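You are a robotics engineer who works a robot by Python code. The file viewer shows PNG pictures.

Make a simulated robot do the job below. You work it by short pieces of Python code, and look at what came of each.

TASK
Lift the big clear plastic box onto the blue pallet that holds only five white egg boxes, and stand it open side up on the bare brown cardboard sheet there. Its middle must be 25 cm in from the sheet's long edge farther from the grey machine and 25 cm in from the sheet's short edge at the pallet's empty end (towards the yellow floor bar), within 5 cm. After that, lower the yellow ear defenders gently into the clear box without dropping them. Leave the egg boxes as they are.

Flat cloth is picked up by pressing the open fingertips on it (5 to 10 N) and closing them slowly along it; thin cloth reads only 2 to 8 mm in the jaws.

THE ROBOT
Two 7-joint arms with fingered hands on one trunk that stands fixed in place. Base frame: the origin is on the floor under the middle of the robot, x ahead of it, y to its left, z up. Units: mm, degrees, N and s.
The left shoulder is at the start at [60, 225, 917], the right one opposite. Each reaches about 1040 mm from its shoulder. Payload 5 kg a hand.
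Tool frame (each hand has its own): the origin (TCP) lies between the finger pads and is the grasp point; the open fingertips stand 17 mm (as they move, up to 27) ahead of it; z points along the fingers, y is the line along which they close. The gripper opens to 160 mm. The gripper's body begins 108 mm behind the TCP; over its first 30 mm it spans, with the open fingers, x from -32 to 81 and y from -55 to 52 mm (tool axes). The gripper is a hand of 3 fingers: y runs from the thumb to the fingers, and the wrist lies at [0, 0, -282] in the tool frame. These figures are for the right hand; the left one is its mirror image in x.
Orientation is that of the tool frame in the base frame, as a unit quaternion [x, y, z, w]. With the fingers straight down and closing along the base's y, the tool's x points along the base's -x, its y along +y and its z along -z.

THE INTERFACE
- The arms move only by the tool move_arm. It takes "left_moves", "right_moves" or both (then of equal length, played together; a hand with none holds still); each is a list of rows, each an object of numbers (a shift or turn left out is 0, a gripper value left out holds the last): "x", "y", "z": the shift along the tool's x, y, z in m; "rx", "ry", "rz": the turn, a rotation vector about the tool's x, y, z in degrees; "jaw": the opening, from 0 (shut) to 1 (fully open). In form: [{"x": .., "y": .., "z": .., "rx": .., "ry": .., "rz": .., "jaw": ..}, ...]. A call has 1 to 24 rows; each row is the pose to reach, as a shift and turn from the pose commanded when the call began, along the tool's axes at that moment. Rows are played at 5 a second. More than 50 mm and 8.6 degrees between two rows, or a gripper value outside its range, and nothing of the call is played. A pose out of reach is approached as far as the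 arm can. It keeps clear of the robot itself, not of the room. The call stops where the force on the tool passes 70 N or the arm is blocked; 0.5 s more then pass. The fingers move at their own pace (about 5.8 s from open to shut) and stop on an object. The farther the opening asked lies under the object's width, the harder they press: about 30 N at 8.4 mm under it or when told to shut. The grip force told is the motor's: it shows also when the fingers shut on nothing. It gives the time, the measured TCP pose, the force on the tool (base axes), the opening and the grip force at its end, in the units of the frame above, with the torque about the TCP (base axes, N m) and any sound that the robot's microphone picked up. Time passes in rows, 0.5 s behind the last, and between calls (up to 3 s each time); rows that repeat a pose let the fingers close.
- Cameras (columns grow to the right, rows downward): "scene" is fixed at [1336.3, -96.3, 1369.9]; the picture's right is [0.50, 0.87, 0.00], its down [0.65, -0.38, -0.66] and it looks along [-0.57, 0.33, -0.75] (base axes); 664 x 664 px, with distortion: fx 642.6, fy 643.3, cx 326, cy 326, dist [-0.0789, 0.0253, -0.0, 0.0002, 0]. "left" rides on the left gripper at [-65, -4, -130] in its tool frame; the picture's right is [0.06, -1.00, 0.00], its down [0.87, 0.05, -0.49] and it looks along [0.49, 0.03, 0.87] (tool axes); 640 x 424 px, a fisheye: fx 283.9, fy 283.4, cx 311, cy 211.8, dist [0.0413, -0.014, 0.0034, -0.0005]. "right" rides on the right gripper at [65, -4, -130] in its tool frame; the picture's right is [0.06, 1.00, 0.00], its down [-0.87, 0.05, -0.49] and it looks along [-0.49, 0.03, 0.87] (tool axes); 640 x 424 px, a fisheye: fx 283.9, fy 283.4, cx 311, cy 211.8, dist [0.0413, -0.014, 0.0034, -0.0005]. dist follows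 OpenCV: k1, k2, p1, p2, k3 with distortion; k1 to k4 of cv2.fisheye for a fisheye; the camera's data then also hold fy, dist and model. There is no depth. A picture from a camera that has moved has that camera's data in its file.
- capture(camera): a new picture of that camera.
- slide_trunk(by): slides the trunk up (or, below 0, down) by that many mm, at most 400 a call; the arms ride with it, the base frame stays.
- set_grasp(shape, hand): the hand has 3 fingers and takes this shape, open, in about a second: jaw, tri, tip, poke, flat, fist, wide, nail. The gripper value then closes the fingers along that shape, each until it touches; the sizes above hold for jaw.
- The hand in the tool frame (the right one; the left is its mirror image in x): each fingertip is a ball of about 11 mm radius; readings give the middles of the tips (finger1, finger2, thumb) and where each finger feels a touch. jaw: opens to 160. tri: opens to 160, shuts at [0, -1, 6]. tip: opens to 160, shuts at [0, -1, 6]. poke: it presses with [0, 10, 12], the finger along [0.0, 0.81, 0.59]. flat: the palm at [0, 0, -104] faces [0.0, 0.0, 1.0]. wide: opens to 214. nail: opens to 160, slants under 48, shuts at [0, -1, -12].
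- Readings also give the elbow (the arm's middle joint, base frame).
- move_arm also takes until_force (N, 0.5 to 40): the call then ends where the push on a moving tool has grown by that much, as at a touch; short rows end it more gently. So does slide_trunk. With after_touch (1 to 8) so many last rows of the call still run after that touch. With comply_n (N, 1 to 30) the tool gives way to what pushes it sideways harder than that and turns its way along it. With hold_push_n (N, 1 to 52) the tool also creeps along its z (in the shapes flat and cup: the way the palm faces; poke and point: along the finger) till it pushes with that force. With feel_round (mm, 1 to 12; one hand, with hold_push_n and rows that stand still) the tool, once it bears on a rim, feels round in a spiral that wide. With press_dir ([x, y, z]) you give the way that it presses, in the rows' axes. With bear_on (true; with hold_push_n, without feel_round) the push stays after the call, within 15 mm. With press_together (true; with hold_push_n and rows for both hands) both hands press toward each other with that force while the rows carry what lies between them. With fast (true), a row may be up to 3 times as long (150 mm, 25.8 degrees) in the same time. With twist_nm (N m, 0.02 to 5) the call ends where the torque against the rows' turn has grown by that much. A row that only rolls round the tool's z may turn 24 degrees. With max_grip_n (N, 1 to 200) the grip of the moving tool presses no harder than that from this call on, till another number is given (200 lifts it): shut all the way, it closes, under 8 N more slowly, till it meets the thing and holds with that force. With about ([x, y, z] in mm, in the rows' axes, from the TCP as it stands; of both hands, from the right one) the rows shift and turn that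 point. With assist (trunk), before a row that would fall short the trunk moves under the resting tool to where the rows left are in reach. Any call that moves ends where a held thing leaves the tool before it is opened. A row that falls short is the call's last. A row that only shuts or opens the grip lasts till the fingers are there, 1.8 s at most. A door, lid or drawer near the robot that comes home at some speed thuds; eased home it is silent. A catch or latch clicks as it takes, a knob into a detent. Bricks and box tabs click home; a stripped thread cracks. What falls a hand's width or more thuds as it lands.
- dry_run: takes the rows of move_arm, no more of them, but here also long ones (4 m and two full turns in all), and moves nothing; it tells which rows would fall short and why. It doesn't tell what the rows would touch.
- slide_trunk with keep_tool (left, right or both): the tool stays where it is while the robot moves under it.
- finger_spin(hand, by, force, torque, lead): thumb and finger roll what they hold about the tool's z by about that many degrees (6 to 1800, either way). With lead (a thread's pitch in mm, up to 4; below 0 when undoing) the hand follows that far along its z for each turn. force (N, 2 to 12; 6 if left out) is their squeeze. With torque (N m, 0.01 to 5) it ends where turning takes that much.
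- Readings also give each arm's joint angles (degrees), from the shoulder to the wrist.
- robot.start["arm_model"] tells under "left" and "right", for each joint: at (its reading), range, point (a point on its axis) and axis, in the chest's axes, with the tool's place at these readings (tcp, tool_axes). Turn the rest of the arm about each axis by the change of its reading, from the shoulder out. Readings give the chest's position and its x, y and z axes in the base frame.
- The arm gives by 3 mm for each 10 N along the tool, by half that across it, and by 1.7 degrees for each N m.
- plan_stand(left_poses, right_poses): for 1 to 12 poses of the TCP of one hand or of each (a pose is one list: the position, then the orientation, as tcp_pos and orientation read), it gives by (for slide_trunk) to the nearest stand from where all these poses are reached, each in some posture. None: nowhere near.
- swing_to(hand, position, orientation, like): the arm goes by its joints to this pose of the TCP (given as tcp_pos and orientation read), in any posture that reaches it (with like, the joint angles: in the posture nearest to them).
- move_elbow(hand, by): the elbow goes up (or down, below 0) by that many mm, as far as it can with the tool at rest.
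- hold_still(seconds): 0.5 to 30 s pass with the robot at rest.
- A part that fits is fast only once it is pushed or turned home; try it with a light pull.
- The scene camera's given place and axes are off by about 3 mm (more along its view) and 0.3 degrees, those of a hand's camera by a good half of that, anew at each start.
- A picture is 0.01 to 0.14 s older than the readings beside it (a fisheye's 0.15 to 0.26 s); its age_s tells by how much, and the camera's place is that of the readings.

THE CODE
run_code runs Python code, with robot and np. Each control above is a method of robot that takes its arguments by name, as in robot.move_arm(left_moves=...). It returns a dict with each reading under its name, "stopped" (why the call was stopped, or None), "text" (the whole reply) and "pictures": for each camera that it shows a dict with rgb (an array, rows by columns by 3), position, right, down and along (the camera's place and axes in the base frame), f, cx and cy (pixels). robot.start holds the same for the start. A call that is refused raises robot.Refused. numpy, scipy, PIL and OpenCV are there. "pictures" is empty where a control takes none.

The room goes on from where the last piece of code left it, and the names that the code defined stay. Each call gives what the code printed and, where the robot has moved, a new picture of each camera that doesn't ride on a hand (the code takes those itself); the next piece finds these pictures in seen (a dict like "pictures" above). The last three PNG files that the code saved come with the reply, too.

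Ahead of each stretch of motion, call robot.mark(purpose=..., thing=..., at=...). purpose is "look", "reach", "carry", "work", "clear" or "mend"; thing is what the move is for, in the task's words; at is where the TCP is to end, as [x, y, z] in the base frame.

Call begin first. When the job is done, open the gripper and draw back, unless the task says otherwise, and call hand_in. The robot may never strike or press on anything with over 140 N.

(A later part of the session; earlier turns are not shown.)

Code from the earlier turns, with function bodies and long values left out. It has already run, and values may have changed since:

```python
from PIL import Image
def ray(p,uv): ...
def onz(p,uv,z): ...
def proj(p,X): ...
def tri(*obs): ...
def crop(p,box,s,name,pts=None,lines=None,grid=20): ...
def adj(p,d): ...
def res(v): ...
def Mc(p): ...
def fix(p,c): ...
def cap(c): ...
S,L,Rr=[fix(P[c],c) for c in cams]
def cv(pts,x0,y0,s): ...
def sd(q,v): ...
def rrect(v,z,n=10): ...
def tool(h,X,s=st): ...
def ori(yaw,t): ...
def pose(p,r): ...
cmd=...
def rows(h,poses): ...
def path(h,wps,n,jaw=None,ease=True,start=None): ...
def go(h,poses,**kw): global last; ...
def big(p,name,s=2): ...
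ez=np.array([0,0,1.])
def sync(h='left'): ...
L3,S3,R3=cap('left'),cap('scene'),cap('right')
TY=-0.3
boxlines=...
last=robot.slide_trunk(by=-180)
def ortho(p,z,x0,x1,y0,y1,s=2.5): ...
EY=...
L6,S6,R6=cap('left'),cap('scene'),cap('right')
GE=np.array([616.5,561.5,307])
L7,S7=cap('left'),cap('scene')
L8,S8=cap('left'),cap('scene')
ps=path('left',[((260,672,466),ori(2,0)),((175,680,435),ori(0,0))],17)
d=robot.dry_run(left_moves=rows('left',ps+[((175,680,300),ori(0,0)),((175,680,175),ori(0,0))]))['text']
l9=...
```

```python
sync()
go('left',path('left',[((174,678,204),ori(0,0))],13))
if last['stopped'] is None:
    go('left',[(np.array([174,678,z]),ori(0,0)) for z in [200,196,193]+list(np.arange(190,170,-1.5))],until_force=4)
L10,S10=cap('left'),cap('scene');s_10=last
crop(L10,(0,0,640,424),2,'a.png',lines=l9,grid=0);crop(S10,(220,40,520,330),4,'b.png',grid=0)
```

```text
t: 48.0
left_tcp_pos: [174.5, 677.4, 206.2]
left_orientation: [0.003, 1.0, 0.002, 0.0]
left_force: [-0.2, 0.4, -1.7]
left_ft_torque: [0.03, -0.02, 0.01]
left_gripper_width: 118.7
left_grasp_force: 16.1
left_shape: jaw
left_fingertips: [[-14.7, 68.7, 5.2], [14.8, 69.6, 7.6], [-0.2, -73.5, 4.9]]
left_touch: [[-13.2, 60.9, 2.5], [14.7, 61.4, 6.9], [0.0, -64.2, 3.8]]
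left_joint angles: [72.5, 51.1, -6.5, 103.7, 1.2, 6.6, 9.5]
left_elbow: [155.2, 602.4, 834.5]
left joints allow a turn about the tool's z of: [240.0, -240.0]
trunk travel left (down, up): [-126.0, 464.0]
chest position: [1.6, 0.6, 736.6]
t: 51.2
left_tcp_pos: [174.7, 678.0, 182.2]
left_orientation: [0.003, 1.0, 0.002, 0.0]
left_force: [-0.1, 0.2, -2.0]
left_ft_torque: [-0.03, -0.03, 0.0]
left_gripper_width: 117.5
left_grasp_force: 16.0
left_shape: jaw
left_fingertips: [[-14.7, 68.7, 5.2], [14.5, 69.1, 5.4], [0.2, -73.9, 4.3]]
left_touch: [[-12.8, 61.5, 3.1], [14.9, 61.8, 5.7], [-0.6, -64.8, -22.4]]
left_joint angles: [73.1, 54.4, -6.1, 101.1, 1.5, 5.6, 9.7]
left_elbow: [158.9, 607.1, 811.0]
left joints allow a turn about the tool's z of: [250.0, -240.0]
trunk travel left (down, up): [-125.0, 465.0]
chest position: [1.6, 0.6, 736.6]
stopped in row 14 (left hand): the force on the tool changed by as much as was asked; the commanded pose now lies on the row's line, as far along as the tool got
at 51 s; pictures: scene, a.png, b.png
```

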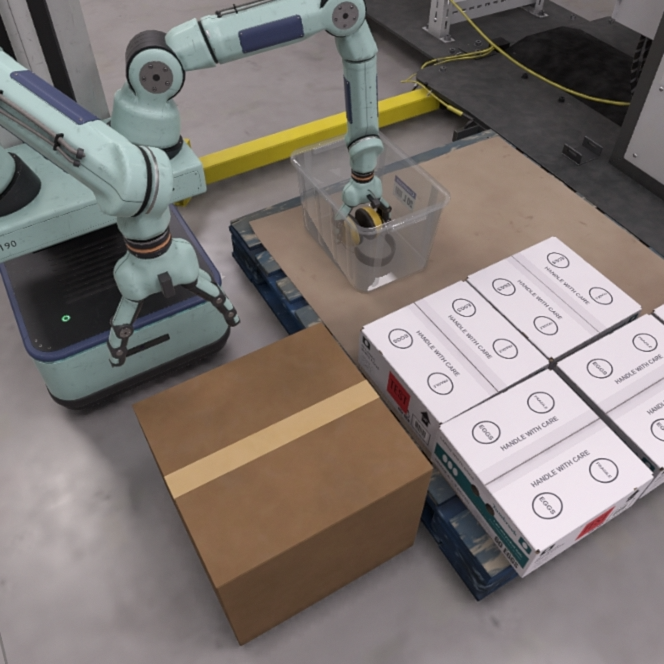

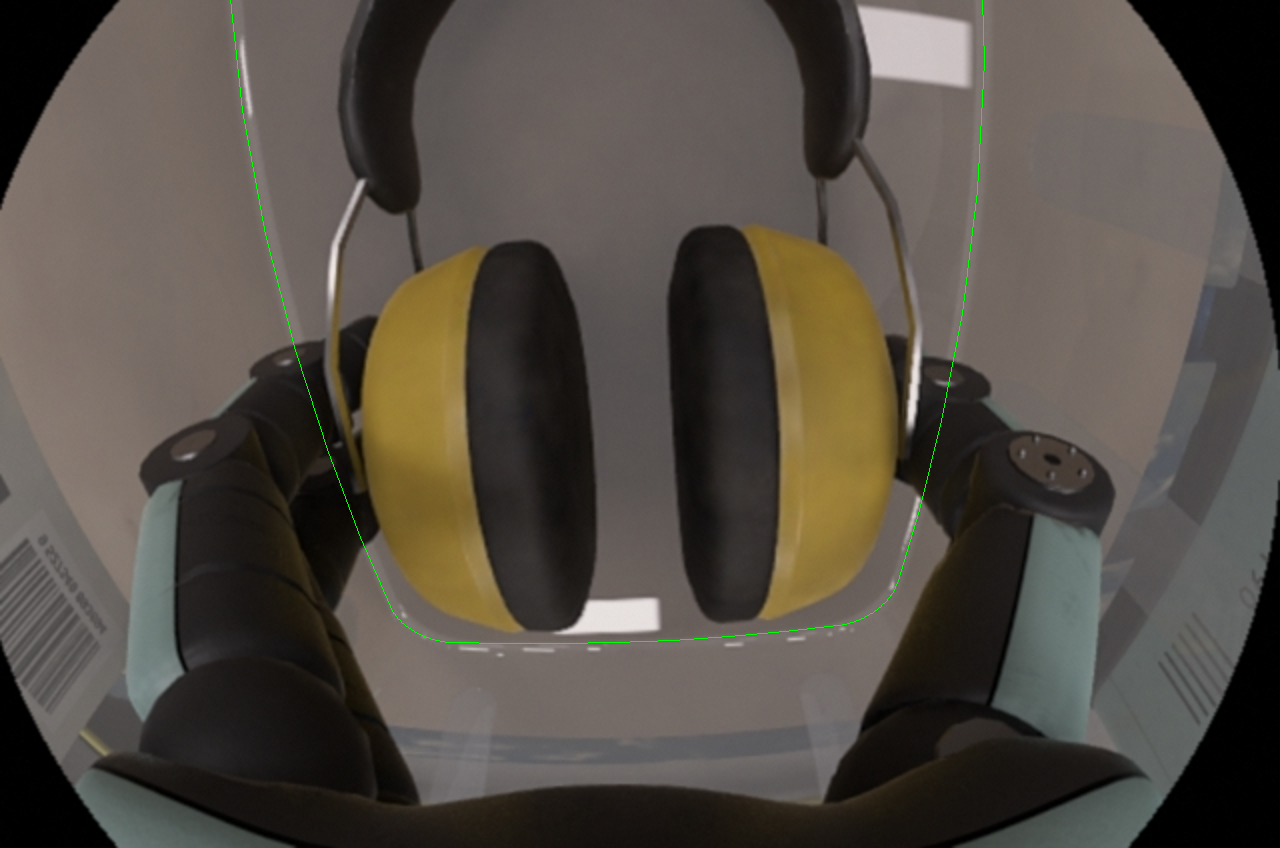

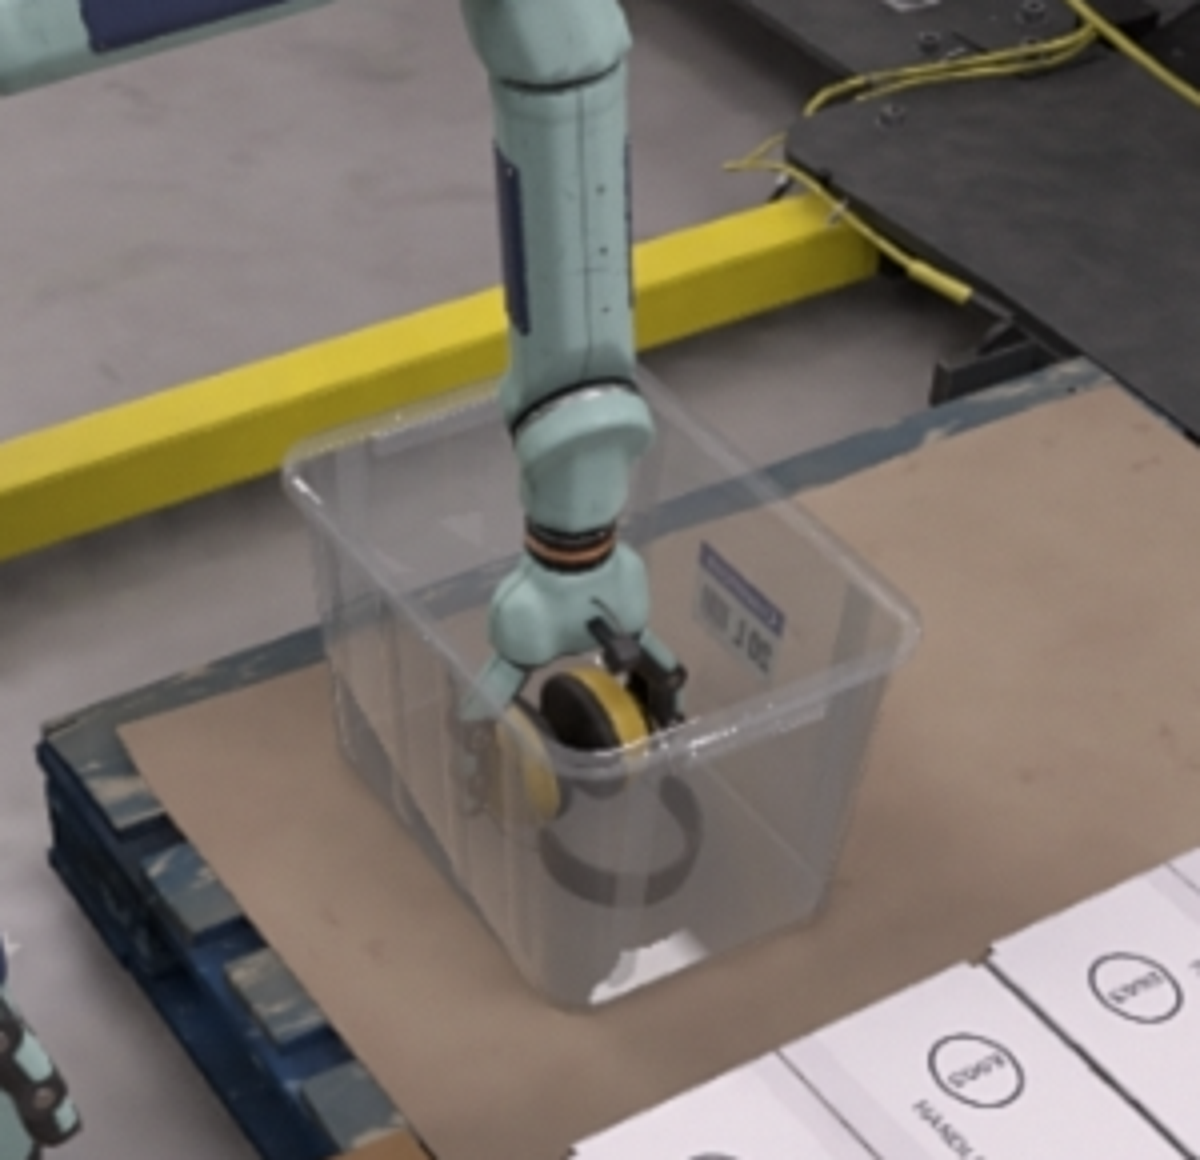

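```python
robot.mark(purpose='clear',thing='yellow ear defenders',at=[185,678,560])
p0,r0=cmd['left']
go('left',[(p0,r0,0.92)]*2+path('left',[((176,678,300),ori(0,0)),((185,678,560),ori(0,0))],16,jaw=0.92))
L11,S11,R11=cap('left'),cap('scene'),cap('right')
crop(L11,(0,0,640,424),2,'a.png',lines=l9,grid=0);crop(S11,(220,40,520,330),4,'b.png',lines=l9,grid=0)
Image.fromarray((S11['rgb']//2+S['rgb']//2)).resize((1328,1328),Image.BICUBIC).save('c.png')
c=np.array([202.5,677.5]);A,B,C=[onz(S11,uv,144)[:2] for uv in [(248.5,221.3),(497.5,135),(320,317)]]
dist=lambda a,b:abs((b-a)[0]*(c-a)[1]-(b-a)[1]*(c-a)[0])/np.linalg.norm(b-a)
print('from short edge',dist(A,B),'from long edge',dist(A,C))
```

```text
t: 56.5
left_tcp_pos: [185.2, 679.4, 559.5]
left_orientation: [-0.002, 1.0, 0.0, -0.001]
left_force: [0.2, 0.1, 0.2]
left_ft_torque: [-0.04, 0.03, 0.02]
left_gripper_width: 145.0
left_grasp_force: 0.1
left_shape: jaw
left_fingertips: [[-16.1, 83.5, 5.9], [14.6, 85.2, 6.1], [-0.5, -86.0, 3.6]]
left_joint angles: [55.2, 6.9, -18.4, 113.1, -18.0, 48.0, 8.0]
left_elbow: [99.8, 434.5, 1080.8]
left joints allow a turn about the tool's z of: [180.0, -170.0]
trunk travel left (down, up): [-125.0, 465.0]
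chest position: [1.6, 0.6, 736.6]
from short edge 256.55064050825587 from long edge 243.51935987100654
at 57 s; pictures: scene, a.png, b.png, c.png
```

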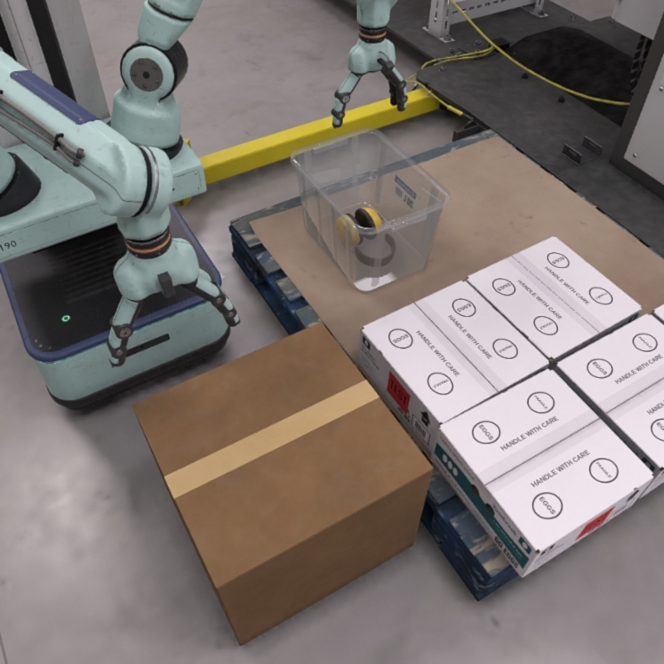

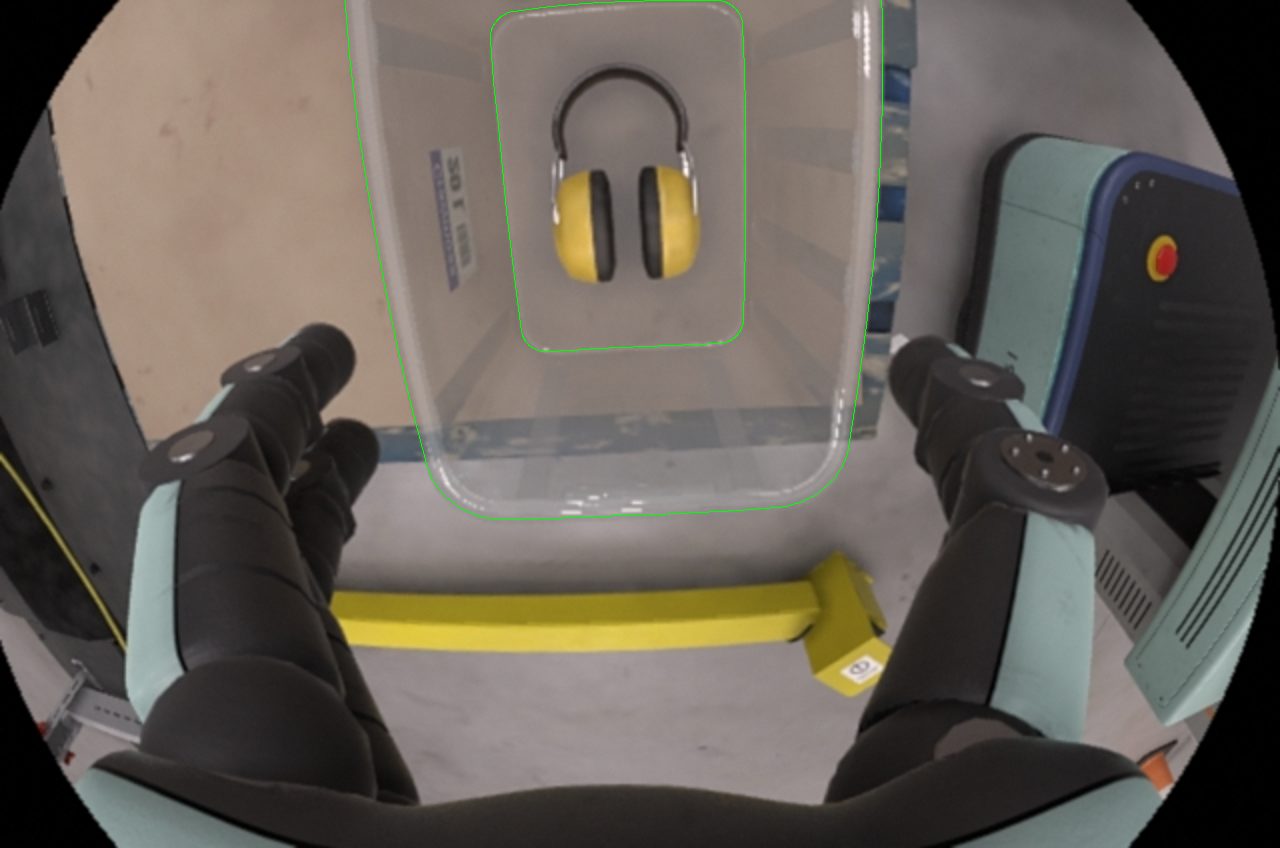

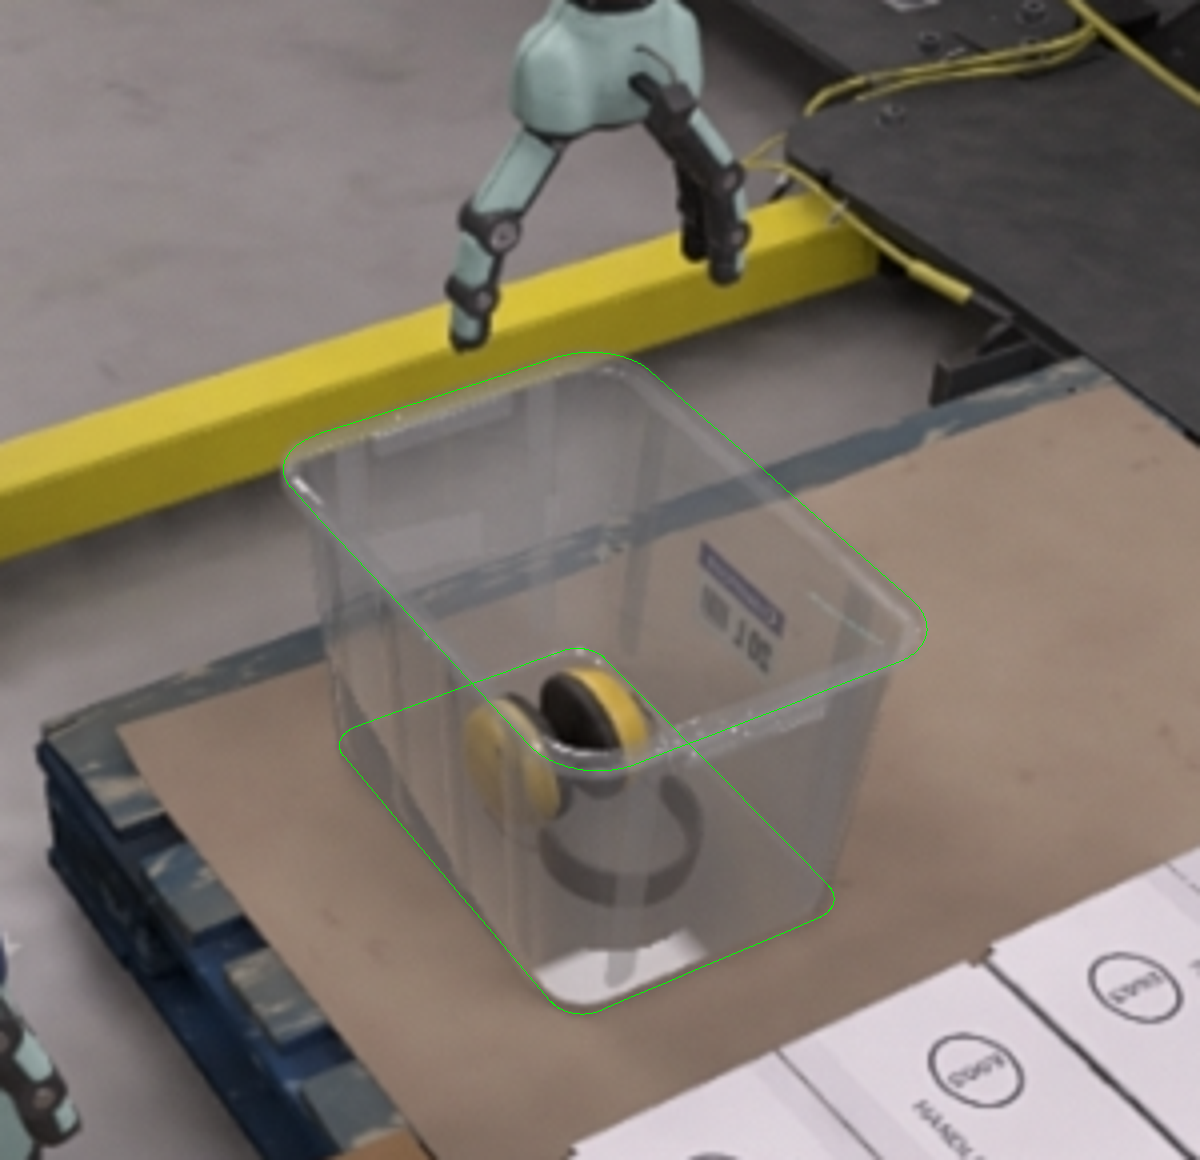

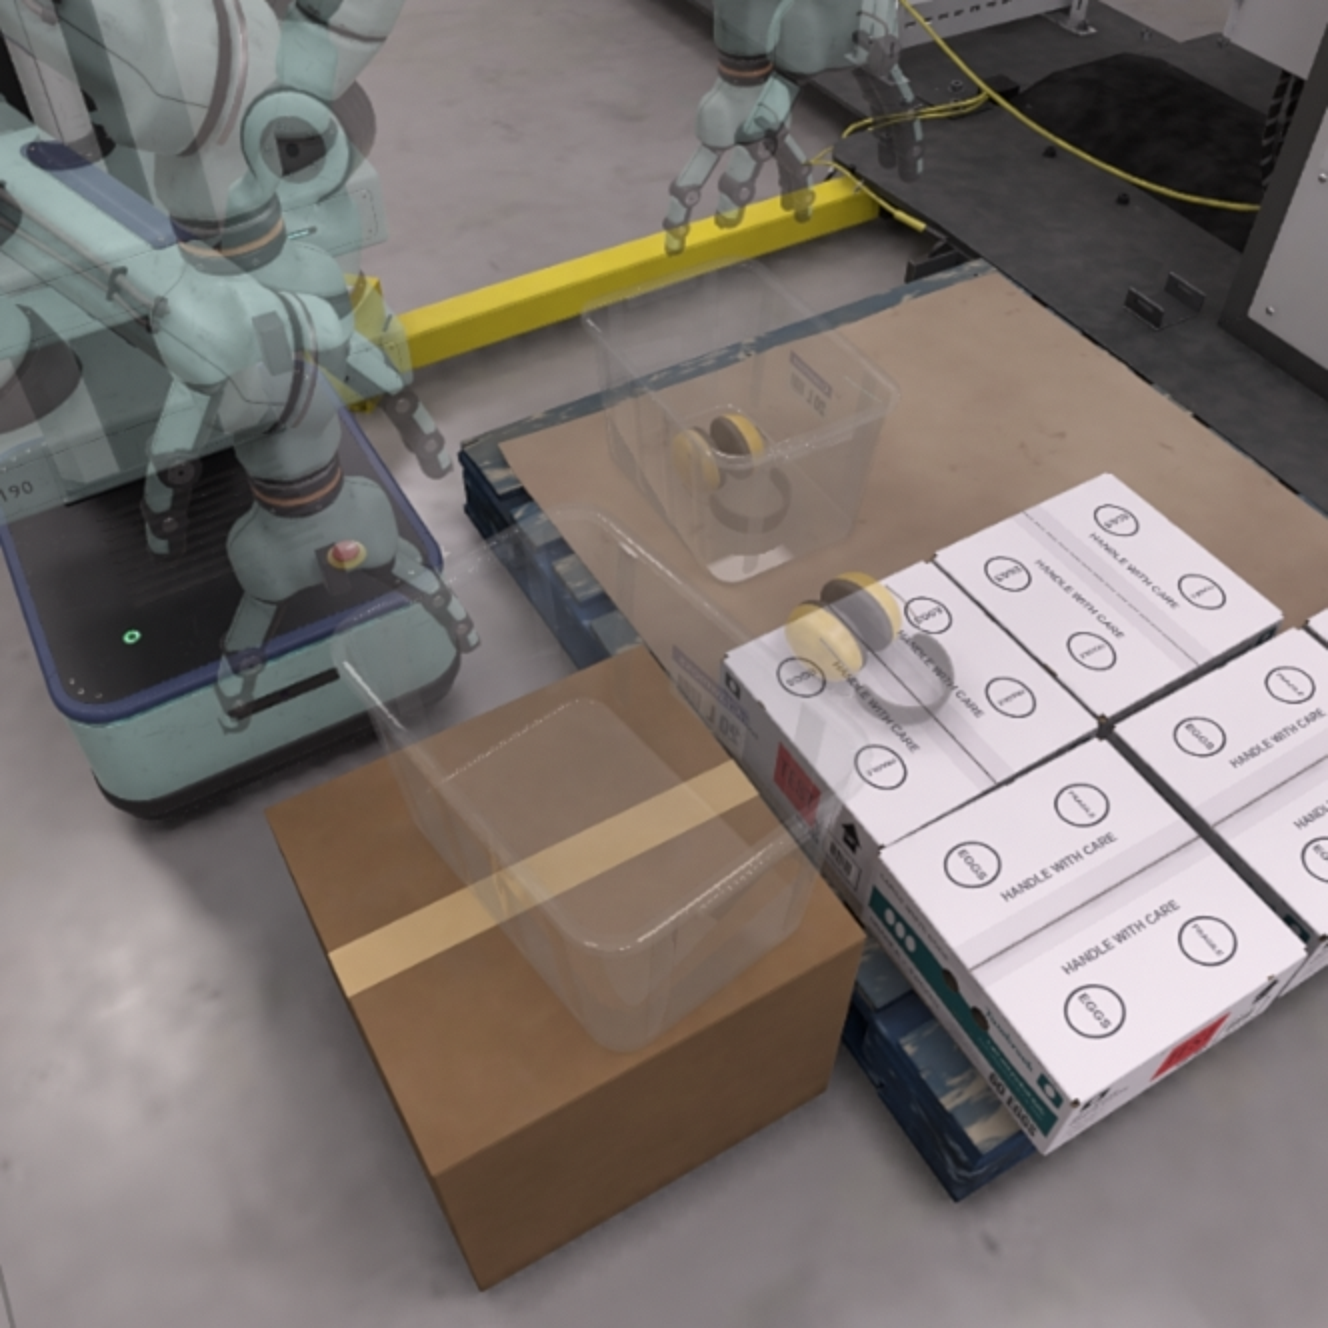

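Request:
hand_in()

```text
Handed in.
```

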